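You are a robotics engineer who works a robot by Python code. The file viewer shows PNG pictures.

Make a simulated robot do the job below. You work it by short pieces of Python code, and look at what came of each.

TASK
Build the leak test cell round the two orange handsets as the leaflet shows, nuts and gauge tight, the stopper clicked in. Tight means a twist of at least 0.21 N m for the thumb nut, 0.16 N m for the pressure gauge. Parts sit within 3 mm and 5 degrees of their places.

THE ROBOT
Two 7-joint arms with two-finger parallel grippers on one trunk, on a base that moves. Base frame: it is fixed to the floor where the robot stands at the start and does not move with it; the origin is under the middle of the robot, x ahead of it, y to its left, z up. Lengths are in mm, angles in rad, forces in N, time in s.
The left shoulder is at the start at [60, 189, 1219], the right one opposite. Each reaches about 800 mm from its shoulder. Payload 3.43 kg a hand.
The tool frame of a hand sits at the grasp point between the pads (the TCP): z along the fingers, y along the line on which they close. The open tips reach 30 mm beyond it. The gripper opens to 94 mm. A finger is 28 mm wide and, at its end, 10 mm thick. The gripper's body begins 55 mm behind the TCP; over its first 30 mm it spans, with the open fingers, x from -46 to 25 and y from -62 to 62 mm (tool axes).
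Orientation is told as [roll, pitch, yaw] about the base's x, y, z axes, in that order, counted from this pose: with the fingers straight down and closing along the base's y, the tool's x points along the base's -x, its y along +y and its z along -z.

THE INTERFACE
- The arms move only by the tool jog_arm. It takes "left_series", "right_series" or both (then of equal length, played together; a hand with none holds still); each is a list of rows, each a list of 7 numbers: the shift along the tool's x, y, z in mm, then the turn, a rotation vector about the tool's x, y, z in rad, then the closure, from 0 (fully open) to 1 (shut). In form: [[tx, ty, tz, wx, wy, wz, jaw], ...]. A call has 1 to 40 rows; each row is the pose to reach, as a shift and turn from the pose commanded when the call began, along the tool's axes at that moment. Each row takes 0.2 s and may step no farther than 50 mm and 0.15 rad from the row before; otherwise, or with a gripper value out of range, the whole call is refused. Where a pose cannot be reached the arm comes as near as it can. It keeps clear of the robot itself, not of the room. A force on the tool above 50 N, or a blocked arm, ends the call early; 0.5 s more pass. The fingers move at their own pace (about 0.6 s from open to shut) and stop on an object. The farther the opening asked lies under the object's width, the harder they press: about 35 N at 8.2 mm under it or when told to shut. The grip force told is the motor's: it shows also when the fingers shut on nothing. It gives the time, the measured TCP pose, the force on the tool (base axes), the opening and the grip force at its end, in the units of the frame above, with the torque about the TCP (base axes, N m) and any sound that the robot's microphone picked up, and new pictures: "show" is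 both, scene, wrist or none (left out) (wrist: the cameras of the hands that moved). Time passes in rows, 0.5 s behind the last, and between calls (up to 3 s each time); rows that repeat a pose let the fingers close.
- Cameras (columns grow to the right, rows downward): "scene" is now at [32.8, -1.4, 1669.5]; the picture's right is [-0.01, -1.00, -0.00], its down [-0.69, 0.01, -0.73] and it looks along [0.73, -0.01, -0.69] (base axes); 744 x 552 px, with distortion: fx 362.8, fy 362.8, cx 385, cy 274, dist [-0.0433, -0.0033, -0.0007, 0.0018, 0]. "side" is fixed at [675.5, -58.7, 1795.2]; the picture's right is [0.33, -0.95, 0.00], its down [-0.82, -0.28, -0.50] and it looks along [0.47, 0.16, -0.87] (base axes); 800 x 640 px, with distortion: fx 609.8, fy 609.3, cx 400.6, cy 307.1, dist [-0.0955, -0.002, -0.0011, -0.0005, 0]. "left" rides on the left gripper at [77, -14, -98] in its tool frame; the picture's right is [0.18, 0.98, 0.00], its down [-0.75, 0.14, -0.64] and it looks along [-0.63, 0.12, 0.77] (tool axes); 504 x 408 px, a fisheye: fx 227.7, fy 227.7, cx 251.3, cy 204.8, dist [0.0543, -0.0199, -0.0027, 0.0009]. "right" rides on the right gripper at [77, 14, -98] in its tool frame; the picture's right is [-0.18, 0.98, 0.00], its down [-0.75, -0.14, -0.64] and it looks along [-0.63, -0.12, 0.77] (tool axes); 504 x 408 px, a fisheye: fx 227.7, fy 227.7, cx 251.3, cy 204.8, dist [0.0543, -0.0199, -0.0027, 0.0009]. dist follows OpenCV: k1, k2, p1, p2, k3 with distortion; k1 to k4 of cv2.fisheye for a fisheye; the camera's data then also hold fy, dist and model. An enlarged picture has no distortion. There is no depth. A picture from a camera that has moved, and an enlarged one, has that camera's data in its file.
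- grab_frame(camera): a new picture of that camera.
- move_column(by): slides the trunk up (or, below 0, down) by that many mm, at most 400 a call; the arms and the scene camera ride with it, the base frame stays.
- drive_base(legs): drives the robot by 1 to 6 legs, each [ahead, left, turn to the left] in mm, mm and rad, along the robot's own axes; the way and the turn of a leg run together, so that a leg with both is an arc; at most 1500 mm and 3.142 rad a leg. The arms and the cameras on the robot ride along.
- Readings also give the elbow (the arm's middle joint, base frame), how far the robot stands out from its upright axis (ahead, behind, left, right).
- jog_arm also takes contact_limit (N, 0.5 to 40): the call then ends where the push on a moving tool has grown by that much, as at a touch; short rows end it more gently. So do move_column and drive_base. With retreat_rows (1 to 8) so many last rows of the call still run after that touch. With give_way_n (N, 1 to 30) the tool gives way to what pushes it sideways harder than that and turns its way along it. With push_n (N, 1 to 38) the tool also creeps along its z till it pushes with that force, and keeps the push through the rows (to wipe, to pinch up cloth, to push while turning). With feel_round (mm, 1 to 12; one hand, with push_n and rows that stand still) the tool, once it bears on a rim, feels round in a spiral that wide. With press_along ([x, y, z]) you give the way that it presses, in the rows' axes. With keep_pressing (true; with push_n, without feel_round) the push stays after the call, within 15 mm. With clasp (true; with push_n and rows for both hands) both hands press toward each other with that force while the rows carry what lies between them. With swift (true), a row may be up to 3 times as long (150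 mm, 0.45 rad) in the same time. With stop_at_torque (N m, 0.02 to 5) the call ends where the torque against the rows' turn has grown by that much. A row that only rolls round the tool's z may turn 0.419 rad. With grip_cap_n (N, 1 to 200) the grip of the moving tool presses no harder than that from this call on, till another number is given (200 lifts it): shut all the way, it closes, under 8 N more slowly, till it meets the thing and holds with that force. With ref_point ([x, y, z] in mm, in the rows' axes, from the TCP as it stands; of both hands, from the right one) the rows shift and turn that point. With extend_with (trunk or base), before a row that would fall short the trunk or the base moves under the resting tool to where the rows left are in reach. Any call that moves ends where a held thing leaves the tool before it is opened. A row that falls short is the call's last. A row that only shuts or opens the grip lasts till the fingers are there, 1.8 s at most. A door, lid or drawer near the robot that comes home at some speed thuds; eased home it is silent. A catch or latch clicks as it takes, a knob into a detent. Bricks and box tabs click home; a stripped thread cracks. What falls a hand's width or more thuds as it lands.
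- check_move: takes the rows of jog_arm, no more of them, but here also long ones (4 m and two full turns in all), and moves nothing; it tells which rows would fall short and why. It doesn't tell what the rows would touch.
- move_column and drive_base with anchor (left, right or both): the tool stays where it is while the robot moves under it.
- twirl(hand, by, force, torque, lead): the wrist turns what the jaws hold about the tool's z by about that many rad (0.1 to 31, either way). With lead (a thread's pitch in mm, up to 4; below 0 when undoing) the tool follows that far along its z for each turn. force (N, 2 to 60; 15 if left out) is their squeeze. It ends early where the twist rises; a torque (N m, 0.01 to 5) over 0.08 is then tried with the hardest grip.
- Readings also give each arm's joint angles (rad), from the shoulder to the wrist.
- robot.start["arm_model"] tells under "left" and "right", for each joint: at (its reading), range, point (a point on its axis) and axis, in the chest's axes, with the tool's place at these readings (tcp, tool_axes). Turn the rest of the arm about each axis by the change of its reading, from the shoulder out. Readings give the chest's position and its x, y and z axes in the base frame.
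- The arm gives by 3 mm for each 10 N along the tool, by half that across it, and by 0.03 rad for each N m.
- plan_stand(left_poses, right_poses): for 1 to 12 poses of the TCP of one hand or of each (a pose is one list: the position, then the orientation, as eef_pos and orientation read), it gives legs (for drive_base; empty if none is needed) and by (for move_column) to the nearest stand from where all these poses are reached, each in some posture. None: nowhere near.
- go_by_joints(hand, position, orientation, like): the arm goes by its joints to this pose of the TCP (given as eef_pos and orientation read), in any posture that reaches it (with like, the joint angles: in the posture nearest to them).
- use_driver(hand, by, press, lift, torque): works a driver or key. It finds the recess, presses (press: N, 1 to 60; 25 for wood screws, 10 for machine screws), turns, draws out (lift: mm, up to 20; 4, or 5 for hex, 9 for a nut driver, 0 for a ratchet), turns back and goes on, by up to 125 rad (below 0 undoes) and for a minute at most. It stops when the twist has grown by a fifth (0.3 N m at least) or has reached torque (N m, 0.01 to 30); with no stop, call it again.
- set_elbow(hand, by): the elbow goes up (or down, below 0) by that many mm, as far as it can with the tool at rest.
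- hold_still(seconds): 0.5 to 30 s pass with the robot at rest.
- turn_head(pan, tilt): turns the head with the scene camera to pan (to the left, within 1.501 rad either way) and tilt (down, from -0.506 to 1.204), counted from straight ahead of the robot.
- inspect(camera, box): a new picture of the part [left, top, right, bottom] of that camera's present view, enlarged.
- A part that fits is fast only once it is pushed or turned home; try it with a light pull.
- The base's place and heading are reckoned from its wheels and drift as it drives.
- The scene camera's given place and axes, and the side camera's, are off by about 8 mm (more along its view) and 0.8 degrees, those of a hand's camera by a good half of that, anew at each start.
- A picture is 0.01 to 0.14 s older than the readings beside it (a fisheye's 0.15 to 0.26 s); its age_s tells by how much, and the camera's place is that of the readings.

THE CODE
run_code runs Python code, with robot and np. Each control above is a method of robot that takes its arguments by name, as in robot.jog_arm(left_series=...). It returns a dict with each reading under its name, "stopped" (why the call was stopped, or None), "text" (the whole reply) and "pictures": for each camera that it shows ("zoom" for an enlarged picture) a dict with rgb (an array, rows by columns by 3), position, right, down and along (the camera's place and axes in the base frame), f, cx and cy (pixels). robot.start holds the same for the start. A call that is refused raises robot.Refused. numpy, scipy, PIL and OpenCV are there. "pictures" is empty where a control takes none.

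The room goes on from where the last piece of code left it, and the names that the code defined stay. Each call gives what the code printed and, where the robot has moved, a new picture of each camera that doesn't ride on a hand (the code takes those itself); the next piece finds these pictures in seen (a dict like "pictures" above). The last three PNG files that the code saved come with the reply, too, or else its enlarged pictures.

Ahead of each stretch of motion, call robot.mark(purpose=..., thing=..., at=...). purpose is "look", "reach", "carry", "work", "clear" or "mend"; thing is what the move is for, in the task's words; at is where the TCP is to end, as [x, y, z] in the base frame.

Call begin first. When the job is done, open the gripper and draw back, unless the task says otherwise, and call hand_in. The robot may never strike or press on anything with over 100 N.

Request:
begin()

```text
The code runs in /workdir/runs/start0.
clock: 0.0
left_eef_pos: [332.8, 110.3, 1084.3]
left_orientation: [0.0, 0.002, -0.001]
left_wrist_force: [0.6, 0.0, 0.3]
left_ft_torque: [0.05, -0.03, 0.02]
left_grip_width: 94.3
left_grasp_force: 0.1
left_joint angles: [-0.283, 0.173, 0.216, 2.241, 0.0, 0.511, 0.283]
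left_elbow: [173.5, 157.0, 1508.5]
right_eef_pos: [447.3, -168.7, 1028.8]
right_orientation: [0.0, 0.002, -0.001]
right_wrist_force: [-0.4, 0.2, 0.0]
right_ft_torque: [0.0, 0.01, -0.04]
right_grip_width: 94.1
right_grasp_force: 0.1
right_joint angles: [-0.054, 0.525, 0.241, 1.822, 0.0, 0.553, 0.054]
right_elbow: [274.6, -178.2, 1444.8]
trunk travel left (down, up): [-791.0, 199.0]
robot x, y, heading: [0.2, -0.2, -0.001]
stands out: [494.0, 230.0, 270.0, 258.0]
chest position: [1.9, 0.3, 1218.5]
chest axes: [[1.0, 0.0, -0.0014], [0.0, 1.0, 0.0001], [0.0014, -0.0001, 1.0]]
head pan, tilt: [-0.012, 0.754]
at 0 s; pictures: scene, side
```

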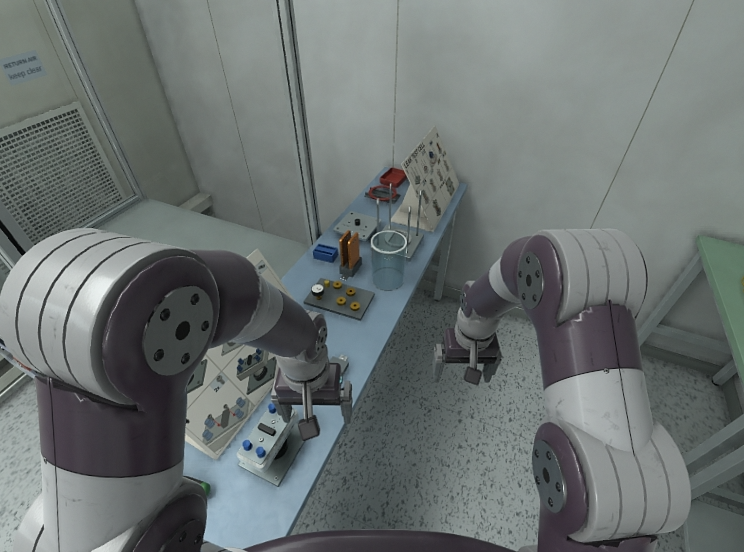

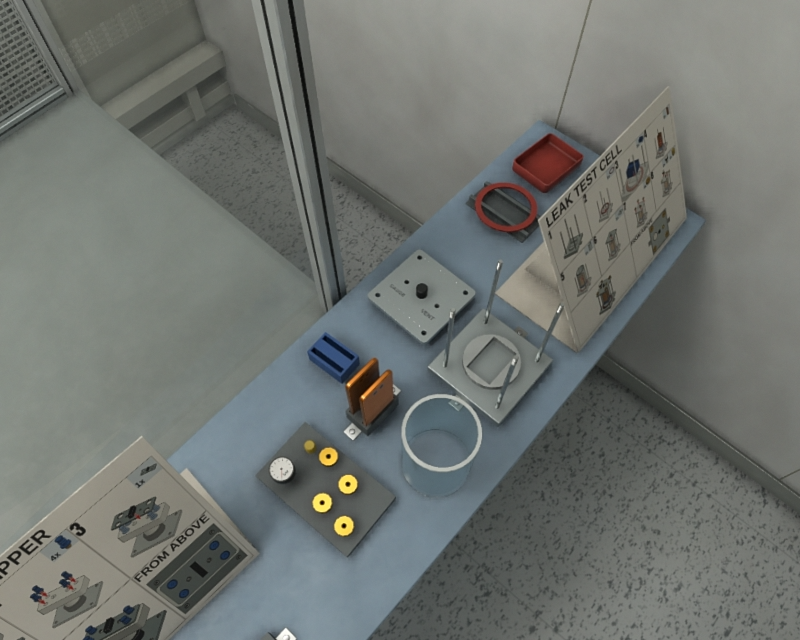

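```python
from PIL import Image
import cv2
def save(p,name):
    Image.fromarray(p['rgb']).save(name)
print(robot.start.keys())
print(robot.start['arm_model'])
z=robot.inspect(camera='side',box=[520,80,720,360]); print(z['text']); save(z['pictures']['zoom'],'a.png'); print({k:v for k,v in z['pictures']['zoom'].items() if k!='rgb'})
z=robot.inspect(camera='scene',box=[380,115,480,240]); save(z['pictures']['zoom'],'b.png')
z=robot.inspect(camera='side',box=[240,230,580,570]); save(z['pictures']['zoom'],'c.png')
```

```text
dict_keys(['stopped', 'text', 'clock', 'left_eef_pos', 'left_orientation', 'left_wrist_force', 'left_ft_torque', 'left_grip_width', 'left_grasp_force', 'left_joint angles', 'left_elbow', 'right_eef_pos', 'right_orientation', 'right_wrist_force', 'right_ft_torque', 'right_grip_width', 'right_grasp_force', 'right_joint angles', 'right_elbow', 'trunk travel left (down, up)', 'robot x, y, heading', 'stands out', 'chest position', 'chest axes', 'head pan, tilt', 'pictures', 'arm_model'])
{'left': {'at': [-0.28257, 0.17244, 0.21625, 2.24135, -0.00035, 0.51121, 0.28274], 'range': [[-2.25147, 2.25147], [-0.31416, 2.70526], [-0.45379, 1.65806], [0.03491, 2.56563], [-2.86234, 2.86234], [-2.00713, 0.95993], [-3.00197, 3.00197]], 'point': [[58.4, 189.0, -99.5], [58.2, 189.0, 0.5], [84.2, 181.4, 156.9], [172.6, 155.7, 290.8], [242.4, 135.5, 232.4], [329.1, 110.4, 72.2], [329.2, 110.3, 2.2]], 'axis': [[-0.0014, 0.0001, 1.0], [0.2788, 0.9603, 0.0003], [0.2788, 0.9603, 0.0003], [0.2788, 0.9603, 0.0003], [-0.4715, 0.1366, 0.8712], [0.2791, 0.9603, 0.0004], [-0.0019, 0.0001, 1.0]], 'slides': [False, False, False, False, False, False, False], 'tcp': [329.5, 110.3, -132.8], 'tool_axes': [[-1.0, 0.0, -0.0019], [0.0, 1.0, -0.0001], [0.0019, -0.0001, -1.0]]}, 'right': {'at':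 [-0.05376, 0.52482, 0.24138, 1.82143, -0.00017, 0.55344, 0.05376], 'range': [[-2.25147, 2.25147], [-0.31416, 2.70526], [-0.45379, 1.65806], [0.03491, 2.56563], [-2.86234, 2.86234], [-2.00713, 0.95993], [-3.00197, 3.00197]], 'point': [[58.4, -188.7, -99.5], [58.2, -188.6, 0.5], [137.5, -184.4, 138.0], [272.2, -177.1, 228.6], [347.2, -173.1, 173.3], [444.0, -167.9, 17.0], [444.2, -167.9, -53.0]], 'axis': [[0.0014, -0.0001, -1.0], [-0.0537, 0.9986, -0.0002], [-0.0537, 0.9986, -0.0002], [-0.0537, 0.9986, -0.0002], [0.5265, 0.0281, -0.8497], [-0.0538, 0.9986, -0.0003], [0.0019, -0.0002, -1.0]], 'slides': [False, False, False, False, False, False, False], 'tcp': [444.4, -167.9, -188.0], 'tool_axes': [[-1.0, -0.0001, -0.0019], [-0.0001, 1.0, -0.0002], [0.0019, -0.0002, -1.0]]}}
2.19 times; it has an f, cx and cy of its own
{'position': array([ 675.5,  -58.7, 1795.2]), 'right': array([ 0.325 , -0.9457,  0.    ]), 'down': array([-0.8186, -0.2813, -0.5007]), 'along': array([ 0.4735,  0.1627, -0.8656]), 'f': 1336.3, 'cx': -97.5, 'cy': 519.8, 'age_s': 0.028}
at 0 s; pictures: a.png, b.png, c.png
```

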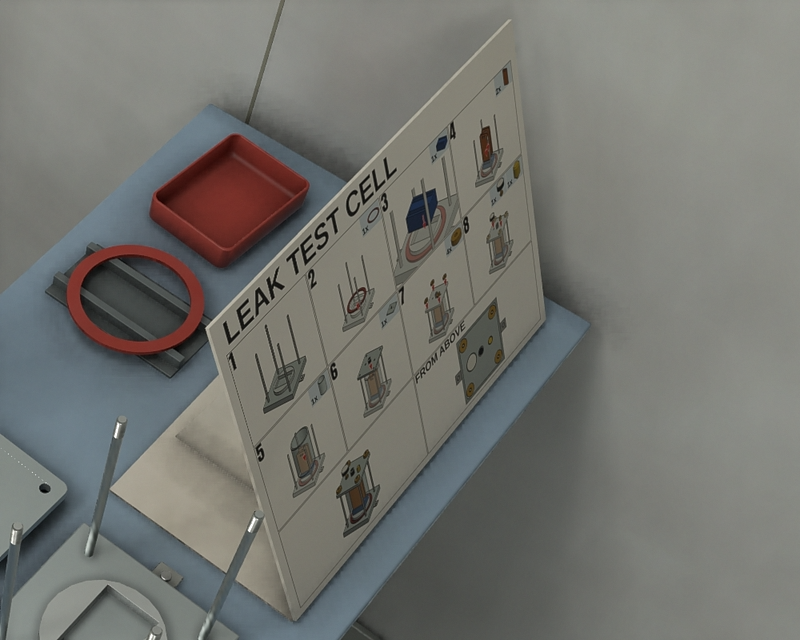

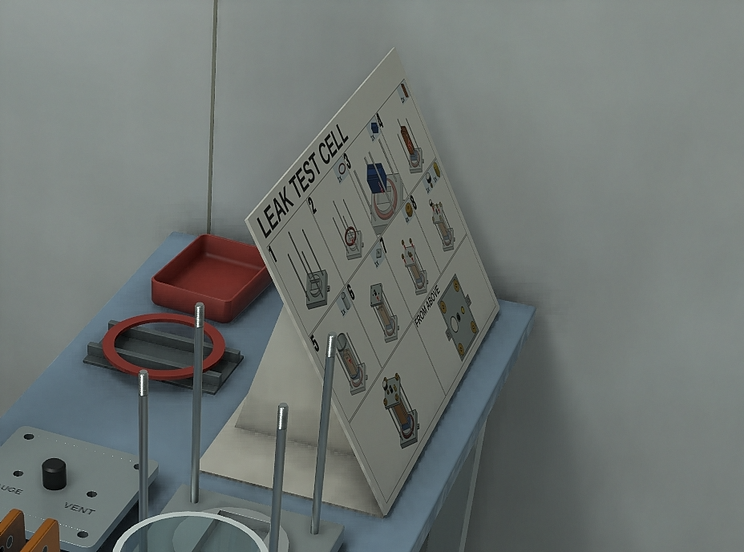

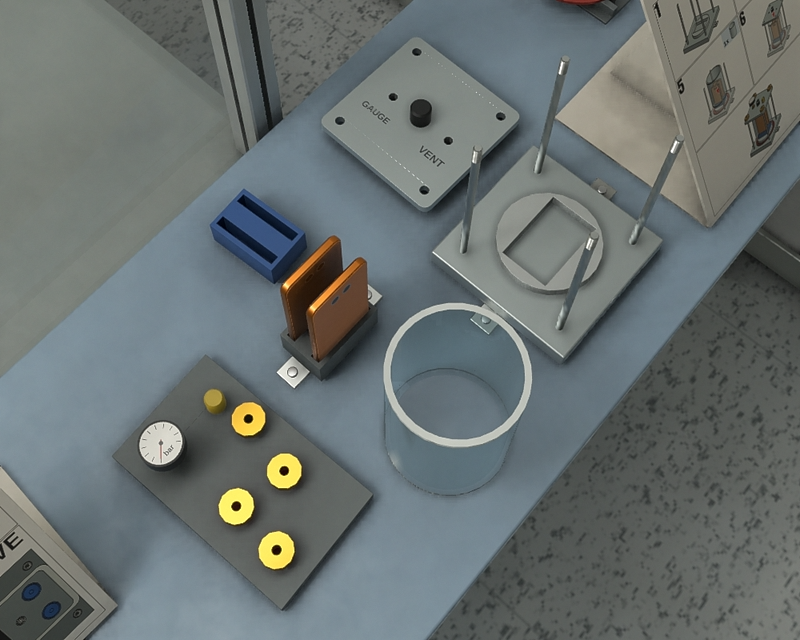

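```python
def ray(p,u,v):
    if 'dist' in p and p.get('dist') is not None:
        K=np.array([[p['f'],0,p['cx']],[0,p.get('fy',p['f']),p['cy']],[0,0,1.]])
        pts=np.array([[[u,v]]],float)
        if p.get('model','').find('fish')>=0:
            x,y=cv2.fisheye.undistortPoints(pts,K,np.array(p['dist'],float))[0,0]
        else:
            x,y=cv2.undistortPoints(pts,K,np.array(p['dist'],float))[0,0]
    else:
        x=(u-p['cx'])/p['f']; y=(v-p['cy'])/p['f']
    d=np.array(p['right'])*x+np.array(p['down'])*y+np.array(p['along'])
    return np.array(p['position'],float), d/np.linalg.norm(d)
def proj(p,P):
    P=np.atleast_2d(np.array(P,float))-np.array(p['position'])
    c=np.stack([P@np.array(p['right']),P@np.array(p['down']),P@np.array(p['along'])],1)
    if 'dist' in p and p.get('dist') is not None:
        K=np.array([[p['f'],0,p['cx']],[0,p.get('fy',p['f']),p['cy']],[0,0,1.]])
        if p.get('model','').find('fish')>=0:
            uv,_=cv2.fisheye.projectPoints(c[None],np.zeros(3),np.zeros(3),K,np.array(p['dist'],float)); return uv[0]
        uv,_=cv2.projectPoints(c,np.zeros(3),np.zeros(3),K,np.array(p['dist'],float)); return uv[:,0]
    return np.stack([p['cx']+p['f']*c[:,0]/c[:,2],p['cy']+p['f']*c[:,1]/c[:,2]],1)
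def onz(p,u,v,z):
    o,d=ray(p,u,v); return o+d*(z-o[2])/d[2]
def tri(*obs):
    A=np.zeros((3,3));b=np.zeros(3);R=[]
    for p,u,v in obs:
        o,d=ray(p,u,v);M=np.eye(3)-np.outer(d,d);A+=M;b+=M@o;R.append((o,M))
    X=np.linalg.solve(A,b)
    return X,[round(float(np.linalg.norm(M@(X-o))),1) for o,M in R]
def zoom(cam,box):
    return robot.inspect(camera=cam,box=box)['pictures']['zoom']
np.set_printoptions(precision=2,suppress=True,linewidth=150)
print({k:v for k,v in robot.start['pictures']['side'].items() if k!='rgb'})
S1=zoom('side',[520,80,720,360]); C1=zoom('scene',[380,115,480,240])
cor=[((207,328),(246,220)),((511,18),(394,47)),((546,321),(501,311)),((297,621),(387,517))]
Ps=[]
for a,b in cor:
    X,r=tri((S1,*a),(C1,*b));print(X,r);Ps.append(X)
print(tri((S1,591,322),(C1,536,307)),tri((S1,211,104),(C1,174,232)))
for a,b in [((121,419),(200,305)),((257,514),(331,337)),((17,527),(143,372))]:
    print(tri((S1,*a),(C1,*b)))
```

```text
{'position': array([ 675.5,  -58.7, 1795.2]), 'right': array([ 0.33, -0.95,  0.  ]), 'down': array([-0.82, -0.28, -0.5 ]), 'along': array([ 0.47,  0.16, -0.87]), 'f': 609.8, 'cx': 400.6, 'cy': 307.1, 'fy': 609.3, 'dist': array([-0.1, -0. , -0. , -0. ,  0. ]), 'model': 'radial', 'age_s': 0.028}
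[1313.57  -75.   1032.92] [4.4, 4.4]
[1744.64 -251.94 1015.19] [6.4, 6.4]
[1687.67 -400.43  730.25] [3.9, 3.9]
[1261.78 -219.88  751.12] [1.9, 1.9]
(array([1707.17, -445.81,  724.04]), [4.1, 4.1]) (array([1862.12,  -17.66,  745.34]), [6.2, 6.2])
(array([1248.69,  -34.32,  987.87]), [4.2, 4.2])
(array([1206.94, -144.17,  980.13]), [3.4, 3.4])
(array([1134.5 ,   12.67,  992.49]), [2.7, 2.7])
at 0 s; pictures: 005_zoom.png, 006_zoom.png
```

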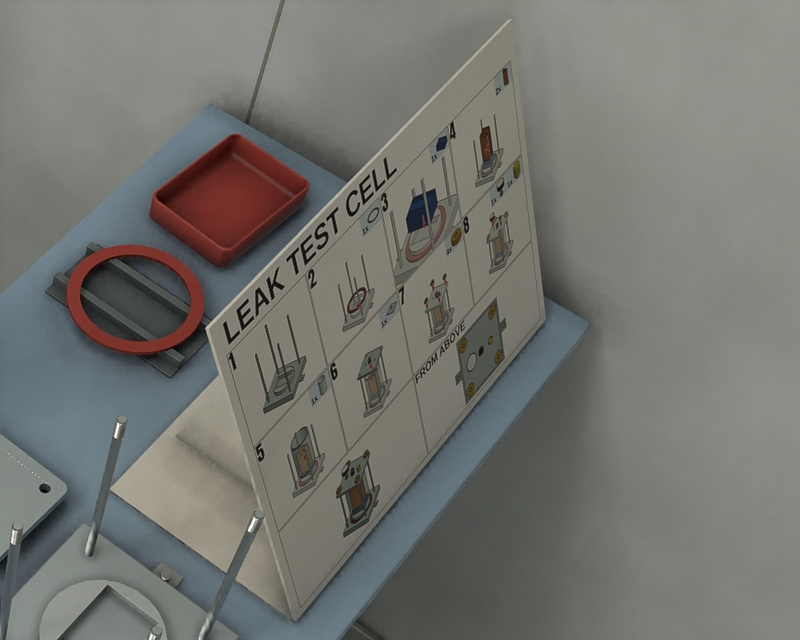

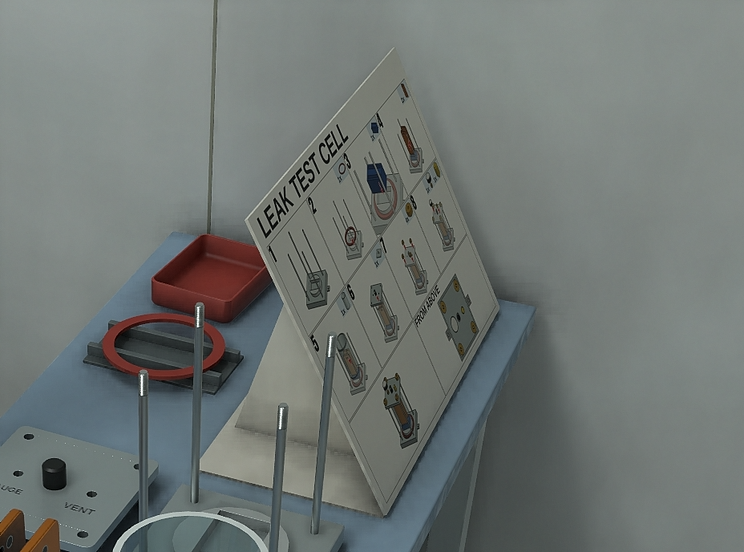

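```python
def Kof(p): return np.array([[p['f'],0,p['cx']],[0,p['f'],p['cy']],[0,0,1.]])
W,H=1840,1320
Hs=cv2.getPerspectiveTransform(np.float32([c[0] for c in cor]),np.float32([[0,0],[W,0],[W,H],[0,H]]))
acc=np.zeros((H,W,3));wt=np.zeros((H,W,1))
for box in [[530,170,655,270],[540,255,665,355],[590,80,715,180],[590,160,715,260],[560,120,685,220]]:
    p=zoom('side',box)
    M=Hs@Kof(S1)@np.linalg.inv(Kof(p))
    acc+=cv2.warpPerspective(p['rgb'].astype(float),M,(W,H),flags=cv2.INTER_CUBIC)
    wt[...,0]+=cv2.warpPerspective(np.ones(p['rgb'].shape[:2]),M,(W,H),flags=cv2.INTER_CUBIC)
im=np.clip(acc/np.maximum(wt,1e-3)*1.7,0,255).astype(np.uint8)
Image.fromarray(im).save('a.png')
Image.fromarray(im[100:950,:940]).save('b.png');Image.fromarray(im[100:,900:]).save('c.png')
```

```text
at 0 s; pictures: a.png, b.png, c.png
```

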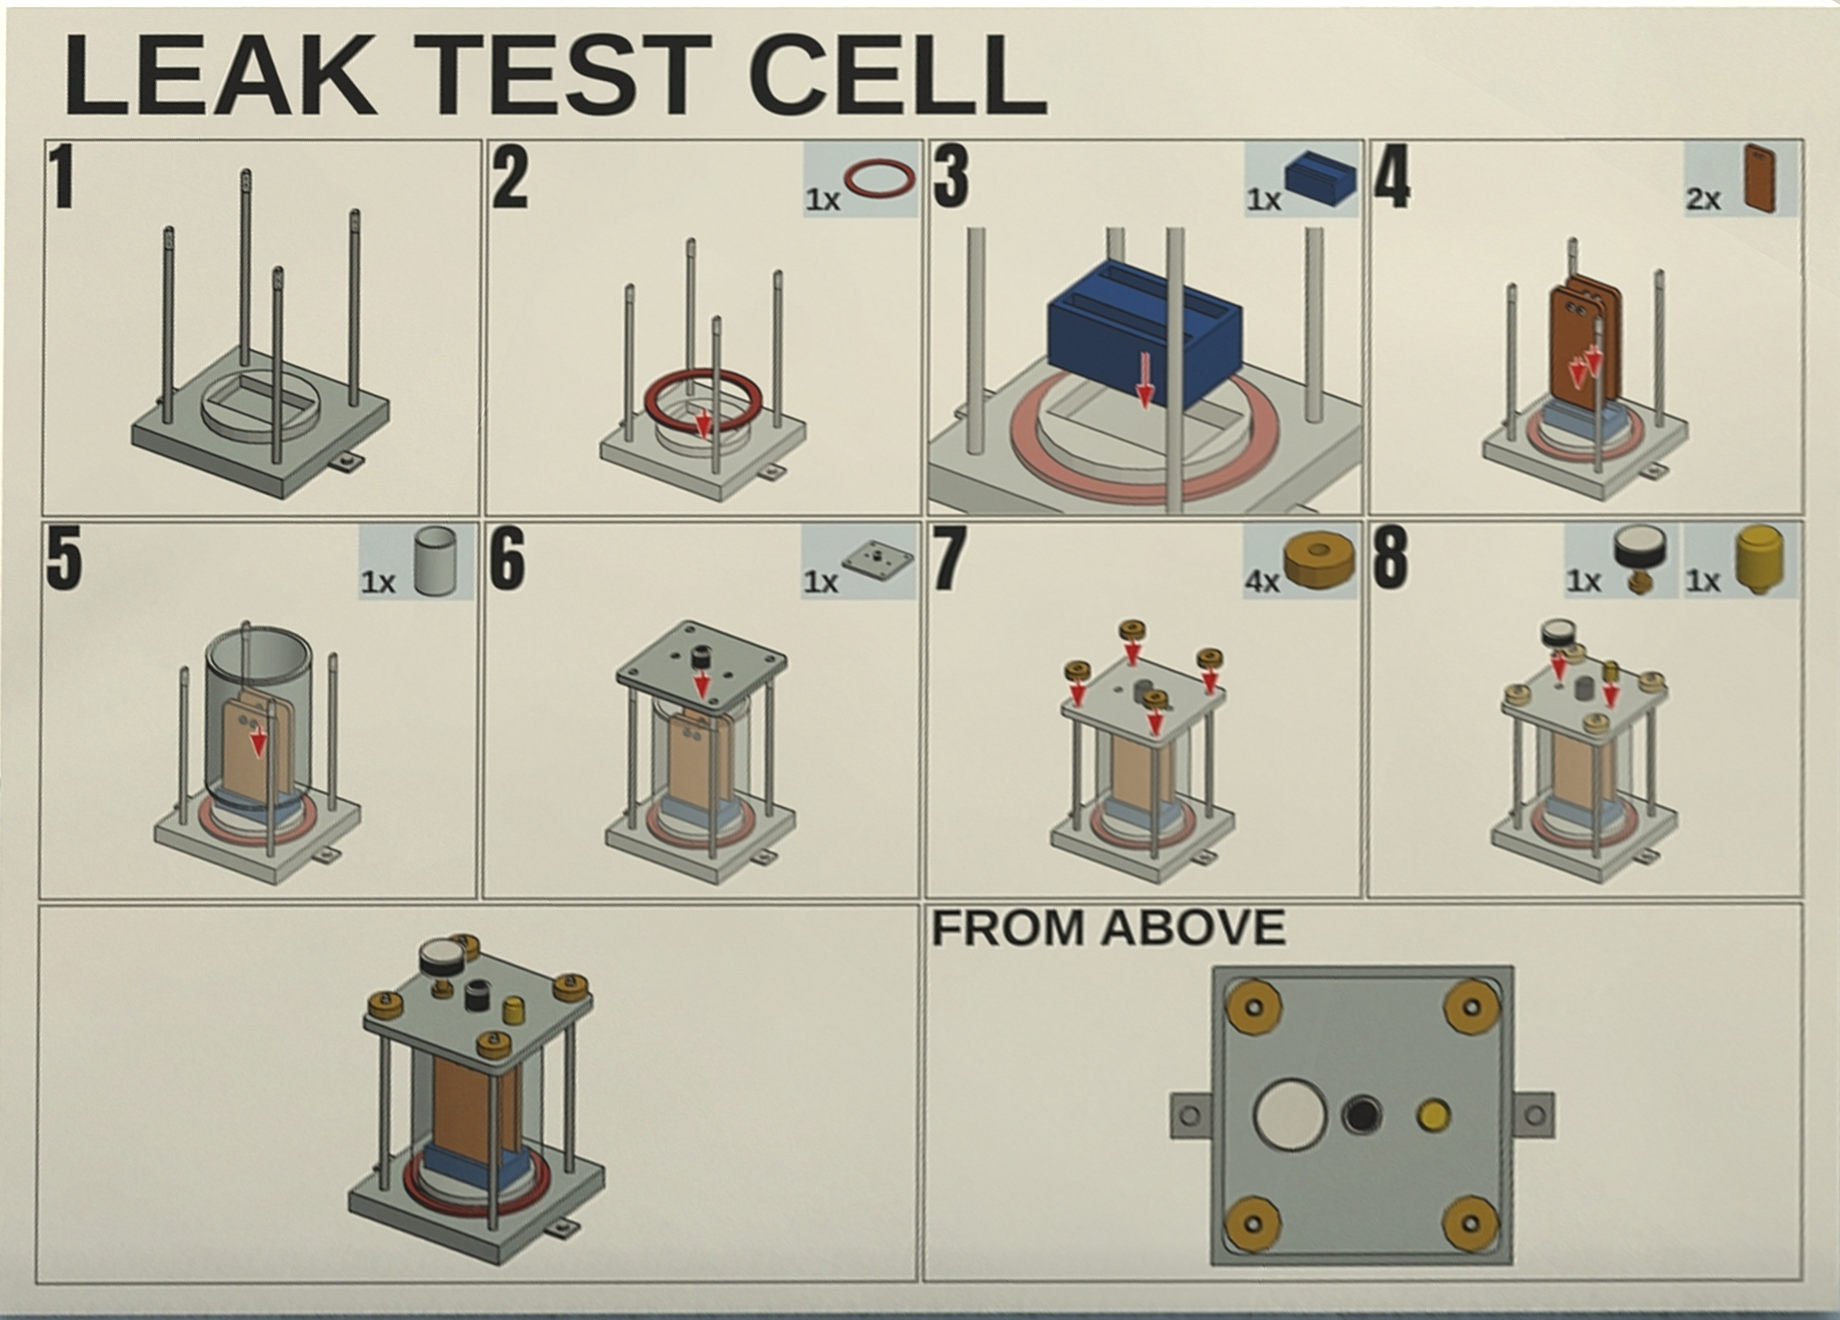

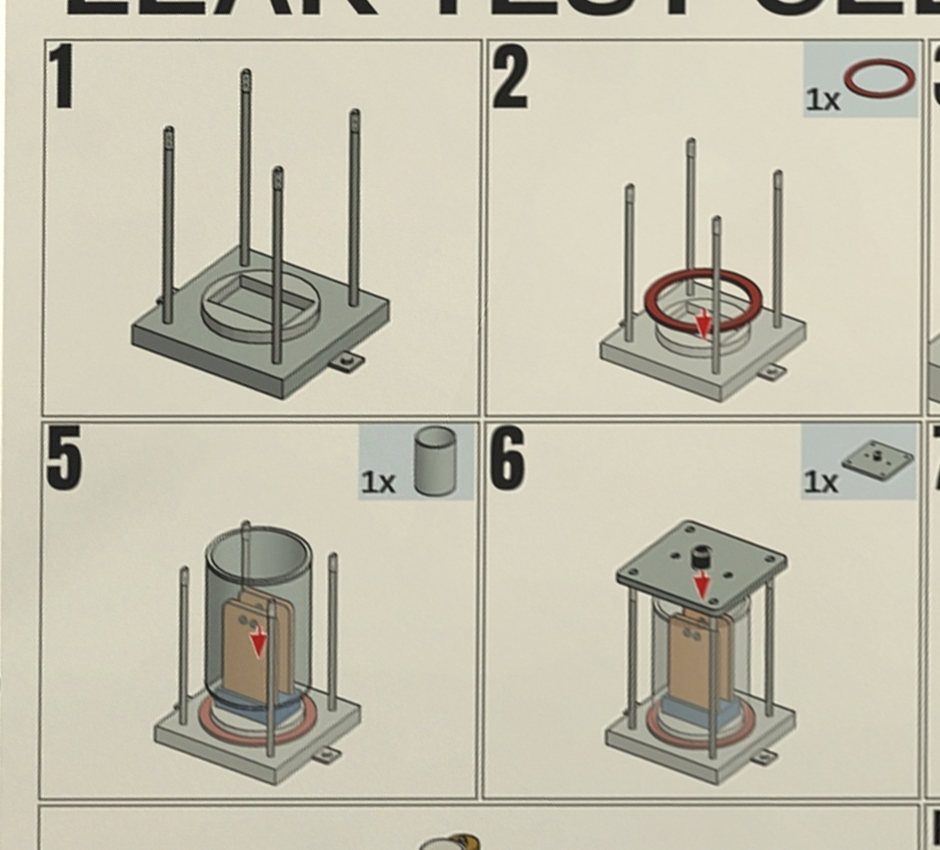

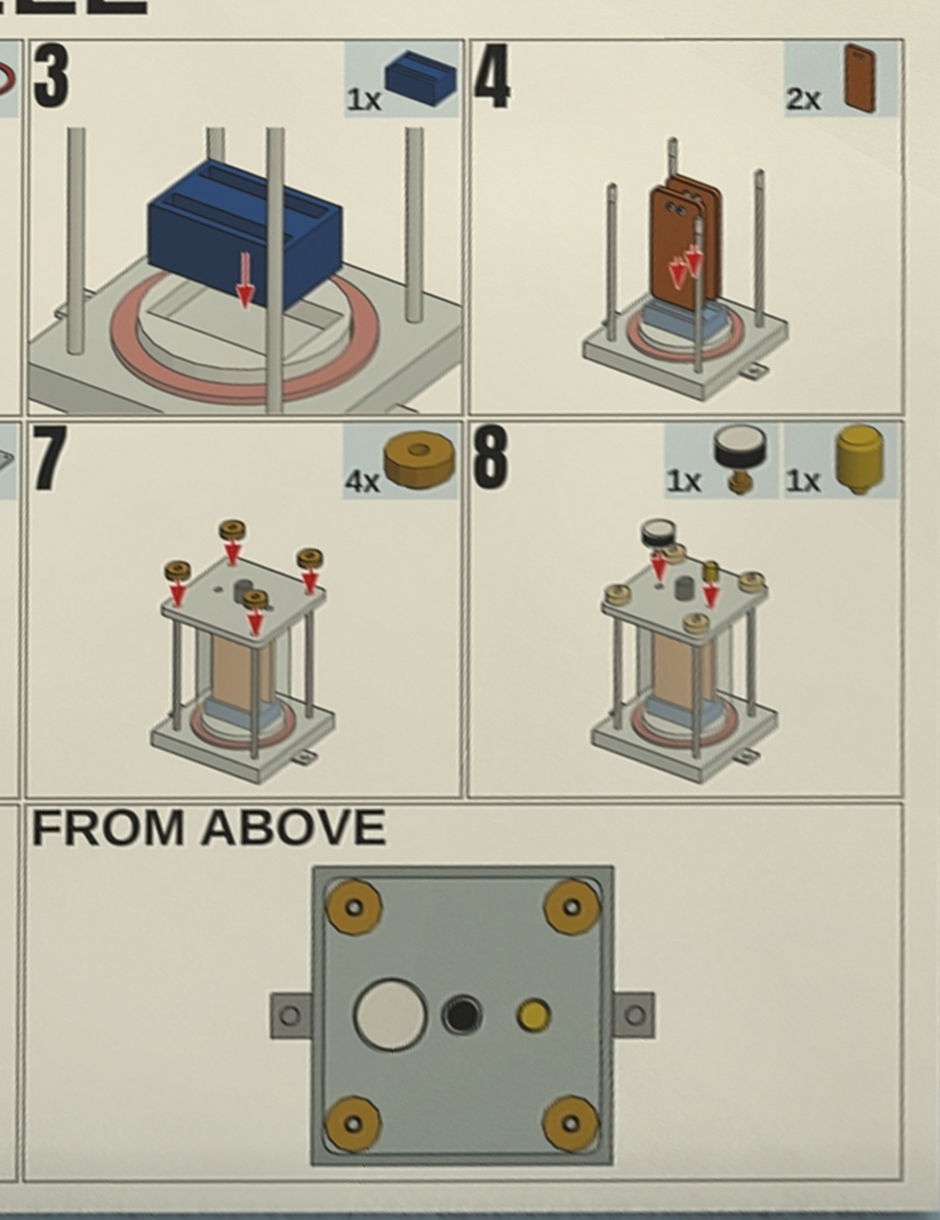

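```python
Sb=zoom('side',[405,255,580,425]); Cb=zoom('scene',[355,175,445,295])
save(Sb,'a.png');save(Cb,'b.png')
Sl=zoom('side',[360,245,485,345]); save(Sl,'c.png')
```

```text
at 0 s; pictures: a.png, b.png, c.png
```

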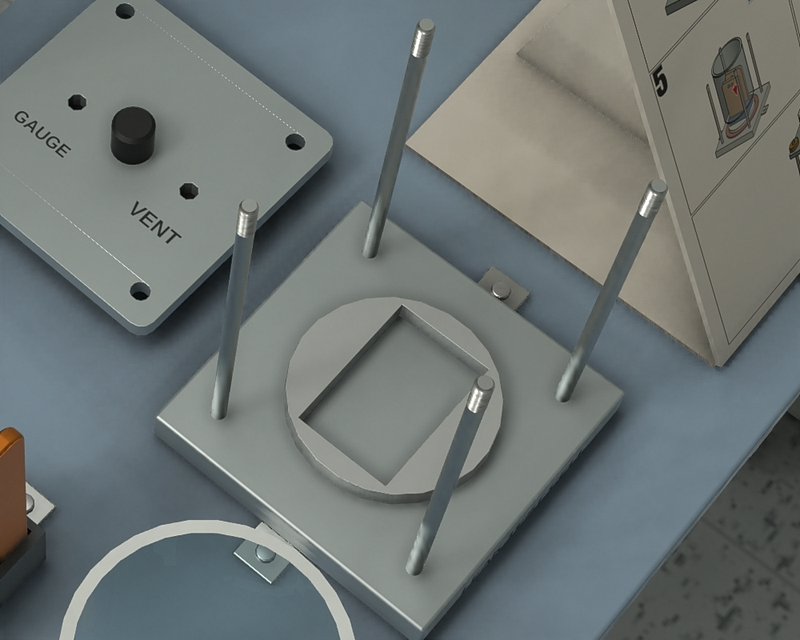

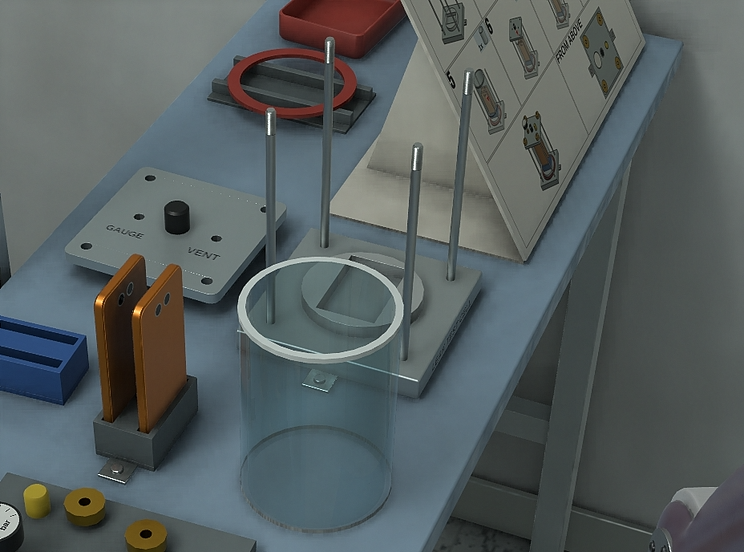

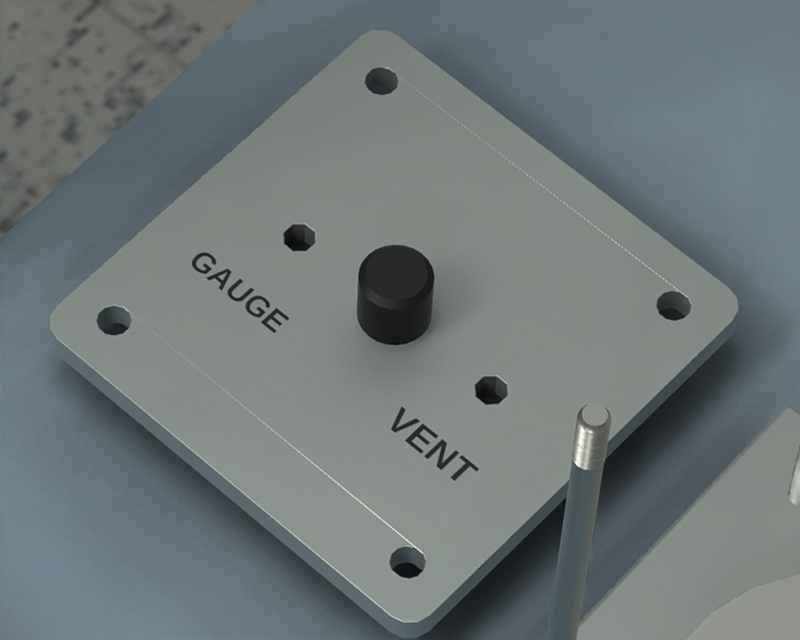

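```python
Sg=zoom('side',[450,165,560,255]); Sh=zoom('side',[295,325,420,445]); Sn=zoom('side',[250,415,405,560])
save(Sg,'a.png');save(Sh,'b.png'); save(Sn,'c.png')
```

```text
at 0 s; pictures: a.png, b.png, c.png
```

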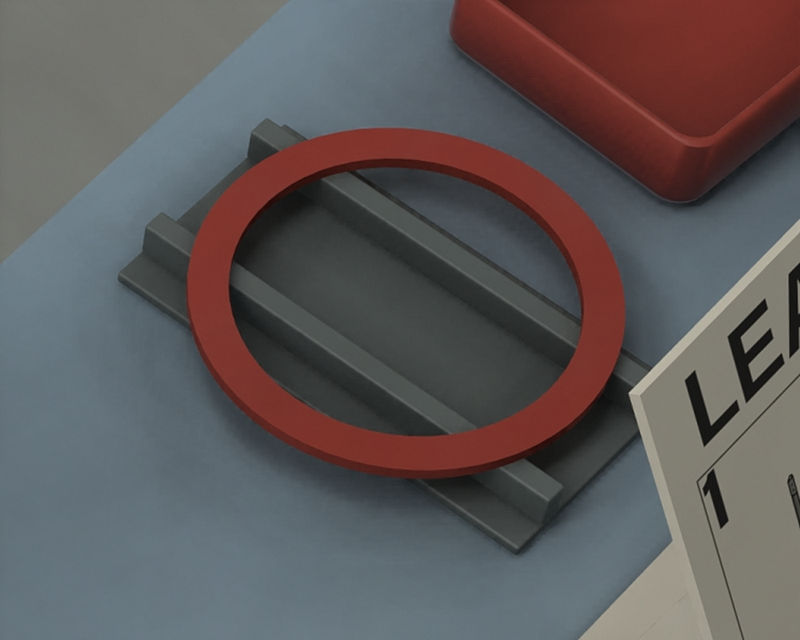

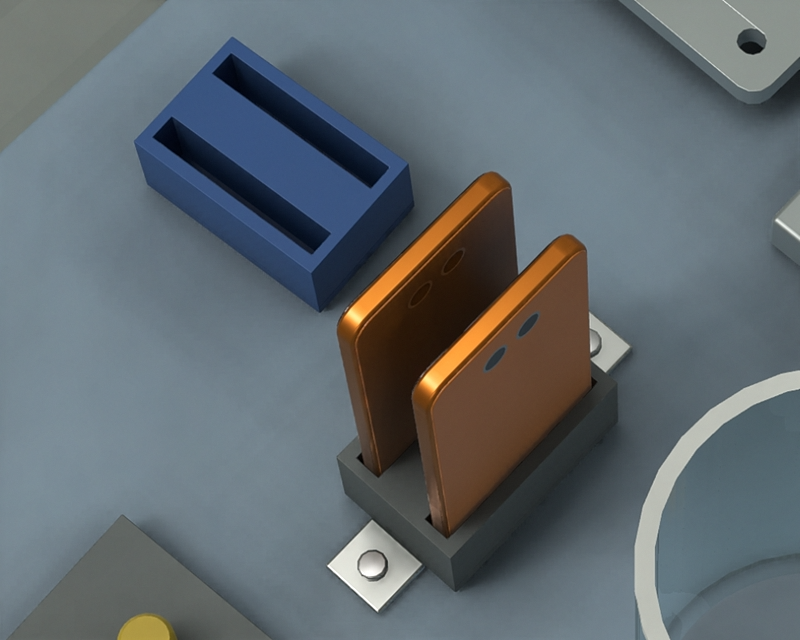

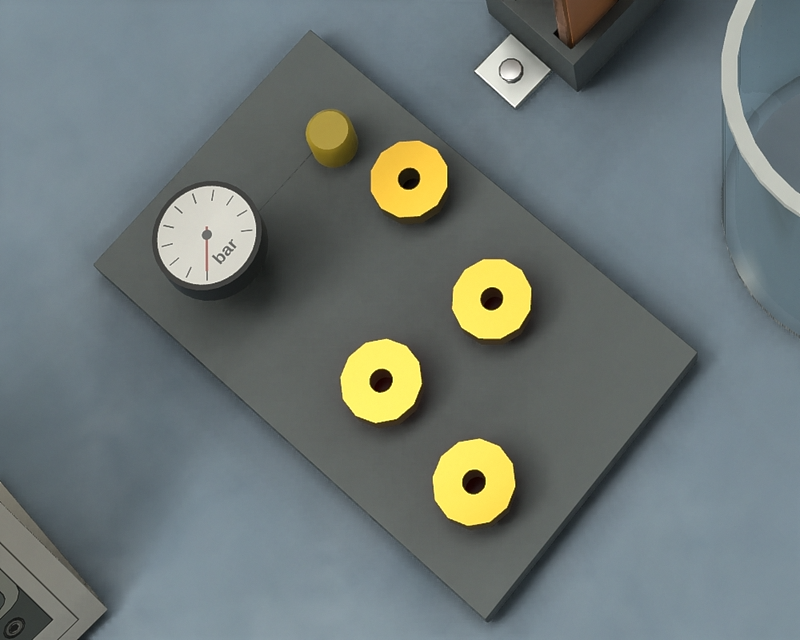

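```python
Cg=zoom('scene',[325,170,425,245]); Ch=zoom('scene',[300,215,400,290]); Cn=zoom('scene',[295,260,385,328])
save(Cg,'a.png');save(Ch,'b.png'); save(Cn,'c.png')
```

```text
at 0 s; pictures: a.png, b.png, c.png
```

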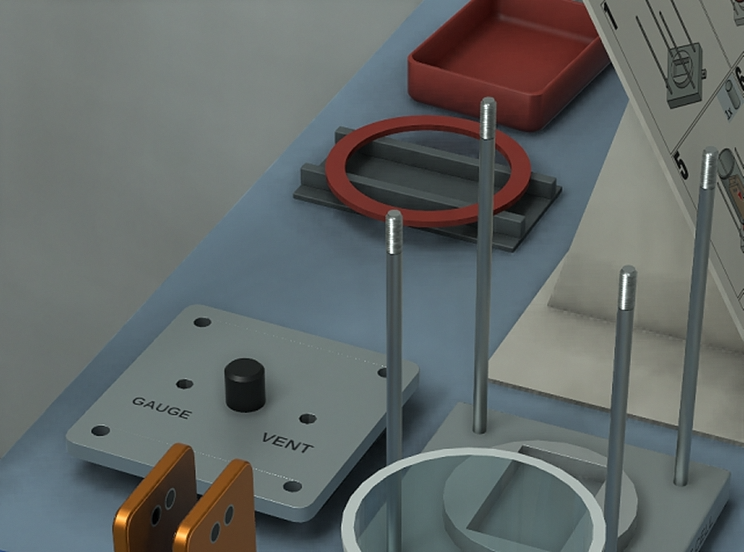

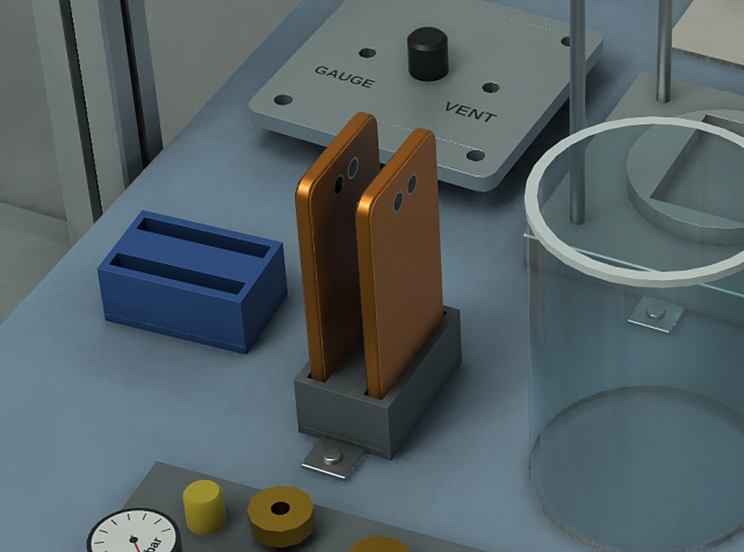

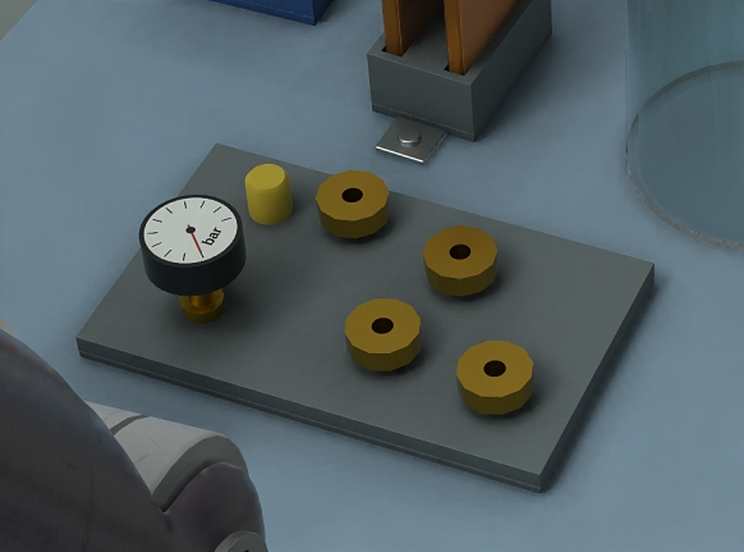

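```python
F={
'rodA_t':[(Sb,426,25),(Cg,488.5,100)],'rodB_t':[(Sb,658,186),(Cg,711,150)],'rodC_t':[(Sb,485,383),(Cg,628.5,269)],'rodD_t':[(Sb,248.5,205),(Cg,394,214)],
'rodA_b':[(Sb,370.5,252),(Cg,480,429)],'rodB_b':[(Sb,563,396),(Cg,681,482)],'rodD_b':[(Sb,219.5,412),(Ch,578,219.5)],
'pk1':[(Sb,402,305),(Cb,351,254)],'pk2':[(Sb,299,418),(Cb,316.5,308)],
'lid1':[(Sl,381,81),(Cg,202,322)],'lid2':[(Sl,673.5,305.5),(Cg,385,373)],'lid3':[(Sl,407.5,562),(Cg,291.5,486)],'lid4':[(Sl,114,320),(Cg,100,430)],
'lidG':[(Sl,299.5,237.5),(Cg,184.5,384)],'lidV':[(Sl,491.5,389.5),(Cg,308,418.5)],'knob':[(Sl,396,271),(Cg,244,368)],
'gs1':[(Sg,119,276),(Cg,293,195)],'gs2':[(Sg,516,549),(Cg,512,248)],'gr1':[(Sg,268,119),(Cg,341,126)],'gr2':[(Sg,161,213),(Cg,306,163)],
'cr1':[(Sh,233,37),(Ch,142,211)],'cr2':[(Sh,409,165),(Ch,283,243)],'cr3':[(Sh,311,274),(Ch,241,302)],'cr4':[(Sh,135,141),(Ch,97,268)],'cr3b':[(Sh,320,312),(Ch,246,353)],'cr4b':[(Sh,147,183),(Ch,106,320)],
'hs1':[(Sh,337,457),(Ch,294,380)],'hs2':[(Sh,450,556),(Ch,388,407)],'hs2b':[(Sh,456,591),(Ch,391,459)],'hsscr':[(Sh,372,564),(Ch,332,455)],
'h1a':[(Sh,345,322),(Ch,303,186)],'h1b':[(Sh,492,180),(Ch,365,117)],'h2a':[(Sh,425,388),(Ch,365,202)],'h2b':[(Sh,568,242),(Ch,424,133)],
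'tr1':[(Sn,311,30),(Cn,217,143)],'tr2':[(Sn,697,353),(Cn,655,264)],'tr3':[(Sn,486,619),(Cn,540,476)],'tr4':[(Sn,93,265),(Cn,76,339)],
'n1':[(Sn,409,178.5),(Cn,352.5,195)],'n2':[(Sn,492,298.5),(Cn,459.5,252)],'n3':[(Sn,381,380.5),(Cn,382.5,325.5)],'n4':[(Sn,474,481.5),(Cn,495,368.5)],
'gauge':[(Sn,207,234.5),(Cn,190.5,229.5)],'stop':[(Sn,329,130),(Cn,266.5,177)],
'bscr':[(Sb,265,552),(Ch,655,312)],
}
for k,o in F.items():
    X,r=tri(*o);print(k,X,r)
```

```text
rodA_t [1247.63  -34.49  989.37] [3.6, 3.6]
rodB_t [1204.01 -144.84  984.86] [3.3, 3.3]
rodC_t [1091.04  -97.21  988.5 ] [2.5, 2.5]
rodD_t [1136.27   12.75  991.43] [2.9, 2.9]
rodA_b [1251.15  -33.56  780.58] [2.1, 2.1]
rodB_b [1206.22 -144.17  776.1 ] [1.8, 1.8]
rodD_b [1139.3    13.73  783.59] [1.4, 1.4]
pk1 [1219.81  -56.32  793.67] [1.9, 1.9]
pk2 [1144.3   -24.63  793.21] [1.8, 1.8]
lid1 [1344.24  128.32  791.72] [2.7, 2.7]
lid2 [1298.3    20.29  786.4 ] [2.2, 2.2]
lid3 [1186.35   69.87  790.75] [1.4, 1.4]
lid4 [1233.52  177.64  794.91] [1.6, 1.6]
lidG [1280.99  134.31  792.12] [2.2, 2.2]
lidV [1250.38   63.35  789.46] [2.2, 2.2]
knob [1266.62   99.07  812.81] [2.5, 2.5]
gs1 [1533.21   82.77  762.31] [3.8, 3.8]
gs2 [1474.92  -57.55  757.79] [3.4, 3.4]
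gr1 [1599.18   53.29  774.45] [4.6, 4.6]
gr2 [1550.2    74.87  775.79] [4.4, 4.4]
cr1 [1122.17  239.64  805.24] [0.6, 0.6]
cr2 [1096.84  164.52  803.68] [0.8, 0.8]
cr3 [1048.01  180.99  805.58] [0.5, 0.5]
cr4 [1073.59  255.82  807.11] [0.2, 0.2]
cr3b [1049.21  181.74  770.32] [0.1, 0.1]
cr4b [1074.1   256.32  771.93] [0.4, 0.4]
hs1 [991.95 149.98 803.23] [0.2, 0.2]
hs2 [973.02 103.61 802.37] [0.4, 0.4]
hs2b [973.   103.8  767.58] [0.1, 0.1]
hsscr [971.18 132.25 772.4 ] [0.0, 0.0]
h1a [993.43 136.93 921.32] [1.4, 1.4]
h1b [1052.24  112.81  916.47] [1.6, 1.6]
h2a [982.15 107.9  920.61] [1.2, 1.2]
h2b [1041.08   84.57  915.14] [1.7, 1.7]
tr1 [957.44 213.97 782.61] [0.6, 0.6]
tr2 [888.21  22.59 776.17] [0.1, 0.1]
tr3 [772.9   65.66 776.63] [1.3, 1.3]
tr4 [842.07 257.09 782.81] [1.4, 1.4]
n1 [910.34 149.71 796.71] [0.5, 0.5]
n2 [878.13 102.62 794.81] [0.7, 0.7]
n3 [835.92 130.99 796.13] [1.0, 1.0]
n4 [813.8   84.69 794.33] [0.9, 0.9]
gauge [858.55 206.89 829.31] [1.0, 1.0]
stop [916.9  185.99 801.31] [0.6, 0.6]
bscr [1084.08  -26.66  765.72] [1.0, 1.0]
at 0 s; pictures: none, as the robot has not moved
```

```python
sc=robot.start['pictures']['scene']; sd=robot.start['pictures']['side']
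th=np.radians(-22.5); U=np.array([np.cos(th),np.sin(th),0]);V=np.array([-np.sin(th),np.cos(th),0])
def uv(P): return np.array([P@U,P@V,P[2]])
for n,(u,v,z) in dict(leg=(438,299,0),wall1=(460,293,0),wall2=(530,312,0),wall3=(700,372,0),gcorner=(700,236,760),gedge=(744,340,760),gleg=(635,345,0),gleg2=(690,475,0),gleg3=(690,510,0),fe1=(467,186,765),fe2=(290,535,765),fe3=(380,355,765)).items():
    P=onz(sc,u,v,z);print(n,P,uv(P))
for n,(u,v,z) in dict(fe1=(703,219,765),fe2=(368,639,765),be1=(541,121,765),be2=(170,457,765),post=(335,303,765)).items():
    P=onz(sd,u,v,z);print(n,P,uv(P))
save(zoom('scene',[420,290,530,400]),'a.png');save(zoom('scene',[250,320,380,450]),'b.png');save(zoom('scene',[420,200,744,552]),'c.png')
```

```text
leg [1571.56 -351.87    0.  ] [1586.59  276.33    0.  ]
wall1 [1621.42 -498.11    0.  ] [1688.62  160.29    0.  ]
wall2 [1455.98 -898.66   -0.  ] [1689.05 -273.07   -0.  ]
wall3 [ 1013.32 -1702.41     0.  ] [ 1587.66 -1185.04     0.  ]
gcorner [ 1216.06 -1359.76   760.  ] [1643.85 -790.89  760.  ]
gedge [  674.75 -1152.91   760.  ] [1064.59 -806.94  760.  ]
gleg [ 1199.49 -1427.74    -0.  ] [1654.56 -860.04   -0.  ]
gleg2 [  507.37 -1334.07     0.  ] [  979.28 -1038.35     0.  ]
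gleg3 [  372.7  -1255.04     0.  ] [  824.62 -1016.88     0.  ]
fe1 [1617.92 -424.03  765.  ] [1657.03  227.4   765.  ]
fe2 [196.42 196.78 765.  ] [106.16 256.97 765.  ]
fe3 [644.7   5.9 765. ] [593.36 252.17 765.  ]
fe1 [1665.76 -420.4   765.  ] [1699.85  249.06  765.  ]
fe2 [670.72  -8.09 765.  ] [622.76 249.2  765.  ]
be1 [1839.45  -16.81  765.  ] [1705.86  688.4   765.  ]
be2 [823.31 416.14 765.  ] [601.39 699.53 765.  ]
post [1206.    259.62  765.  ] [1014.85  701.38  765.  ]
at 0 s; pictures: a.png, b.png, c.png
```

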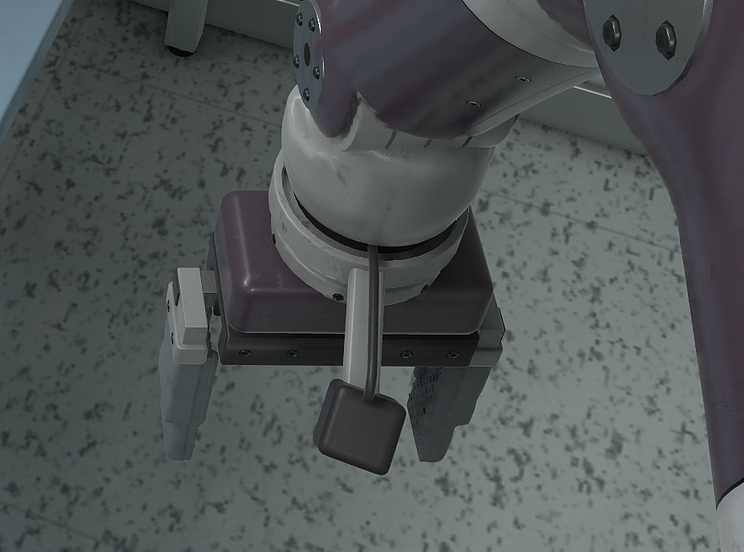

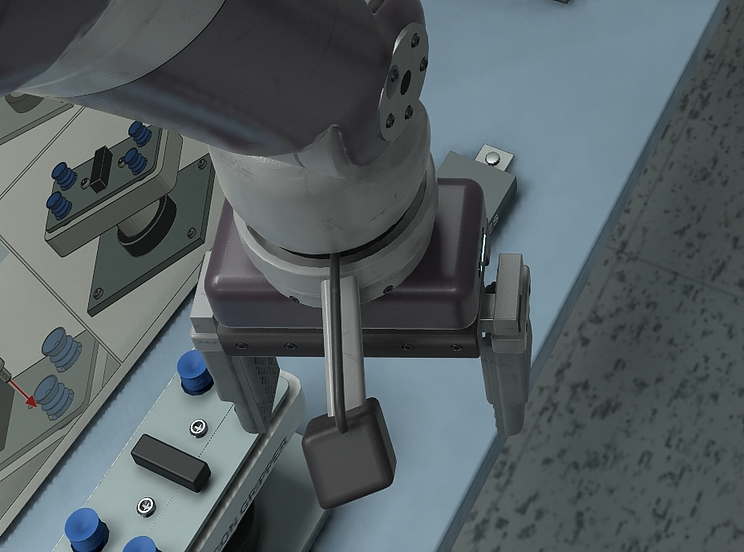

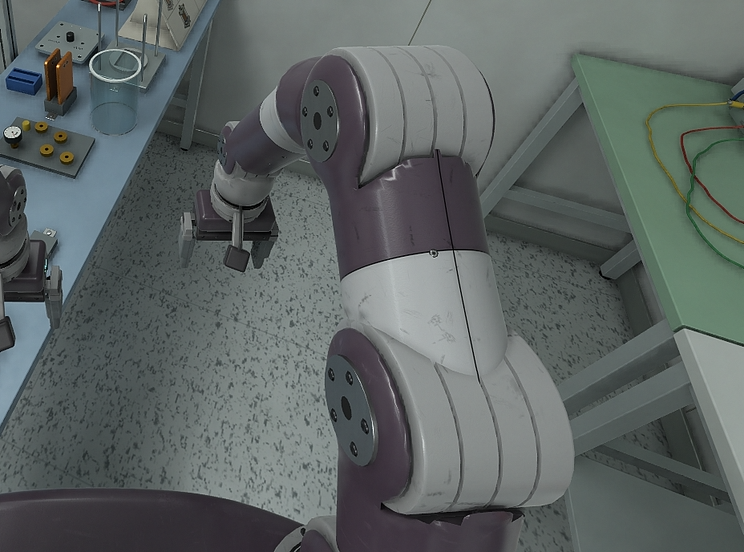

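```python
L0=robot.grab_frame(camera='left')['pictures']['left'];R0=robot.grab_frame(camera='right')['pictures']['right']
print({k:v for k,v in L0.items() if k!='rgb'});print({k:v for k,v in R0.items() if k!='rgb'})
def save2(p,name,s=2):
    Image.fromarray(cv2.resize(p['rgb'],None,fx=s,fy=s,interpolation=cv2.INTER_CUBIC)).save(name)
save2(L0,'a.png');save2(R0,'b.png')
p=zoom('right',[100,100,400,400]);save(p,'c.png');print({k:v for k,v in p.items() if k!='rgb'},p['rgb'].shape)
print(repr(p['right'].tolist()),p['position'].tolist(),robot.start['right_orientation'],robot.start['right_eef_pos'])
```

```text
{'position': array([ 255.8,   95.6, 1182.6]), 'right': array([-0.18,  0.98, -0.  ]), 'down': array([0.75, 0.14, 0.64]), 'along': array([ 0.63,  0.12, -0.77]), 'f': 227.7, 'cx': 251.3, 'cy': 204.8, 'fy': 227.7, 'dist': array([ 0.05, -0.02, -0.  ,  0.  ]), 'model': 'fisheye', 'age_s': 0.236}
{'position': array([ 371.1, -154.8, 1126.9]), 'right': array([0.19, 0.98, 0.  ]), 'down': array([ 0.75, -0.14,  0.64]), 'along': array([ 0.63, -0.12, -0.77]), 'f': 227.7, 'cx': 251.3, 'cy': 204.8, 'fy': 227.7, 'dist': array([ 0.05, -0.02, -0.  ,  0.  ]), 'model': 'fisheye', 'age_s': 0.182}
{'position': array([ 371.1, -154.8, 1126.9]), 'right': array([0.19, 0.98, 0.  ]), 'down': array([ 0.75, -0.14,  0.64]), 'along': array([ 0.63, -0.12, -0.77]), 'f': 239.3, 'cx': 255.1, 'cy': 155.6, 'age_s': 0.182} (504, 504, 3)
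[0.1855, 0.9826, 0.0] [371.1, -154.8, 1126.9] [0.0, 0.002, -0.001] [447.3, -168.7, 1028.8]
at 0 s; pictures: a.png, b.png, c.png
```

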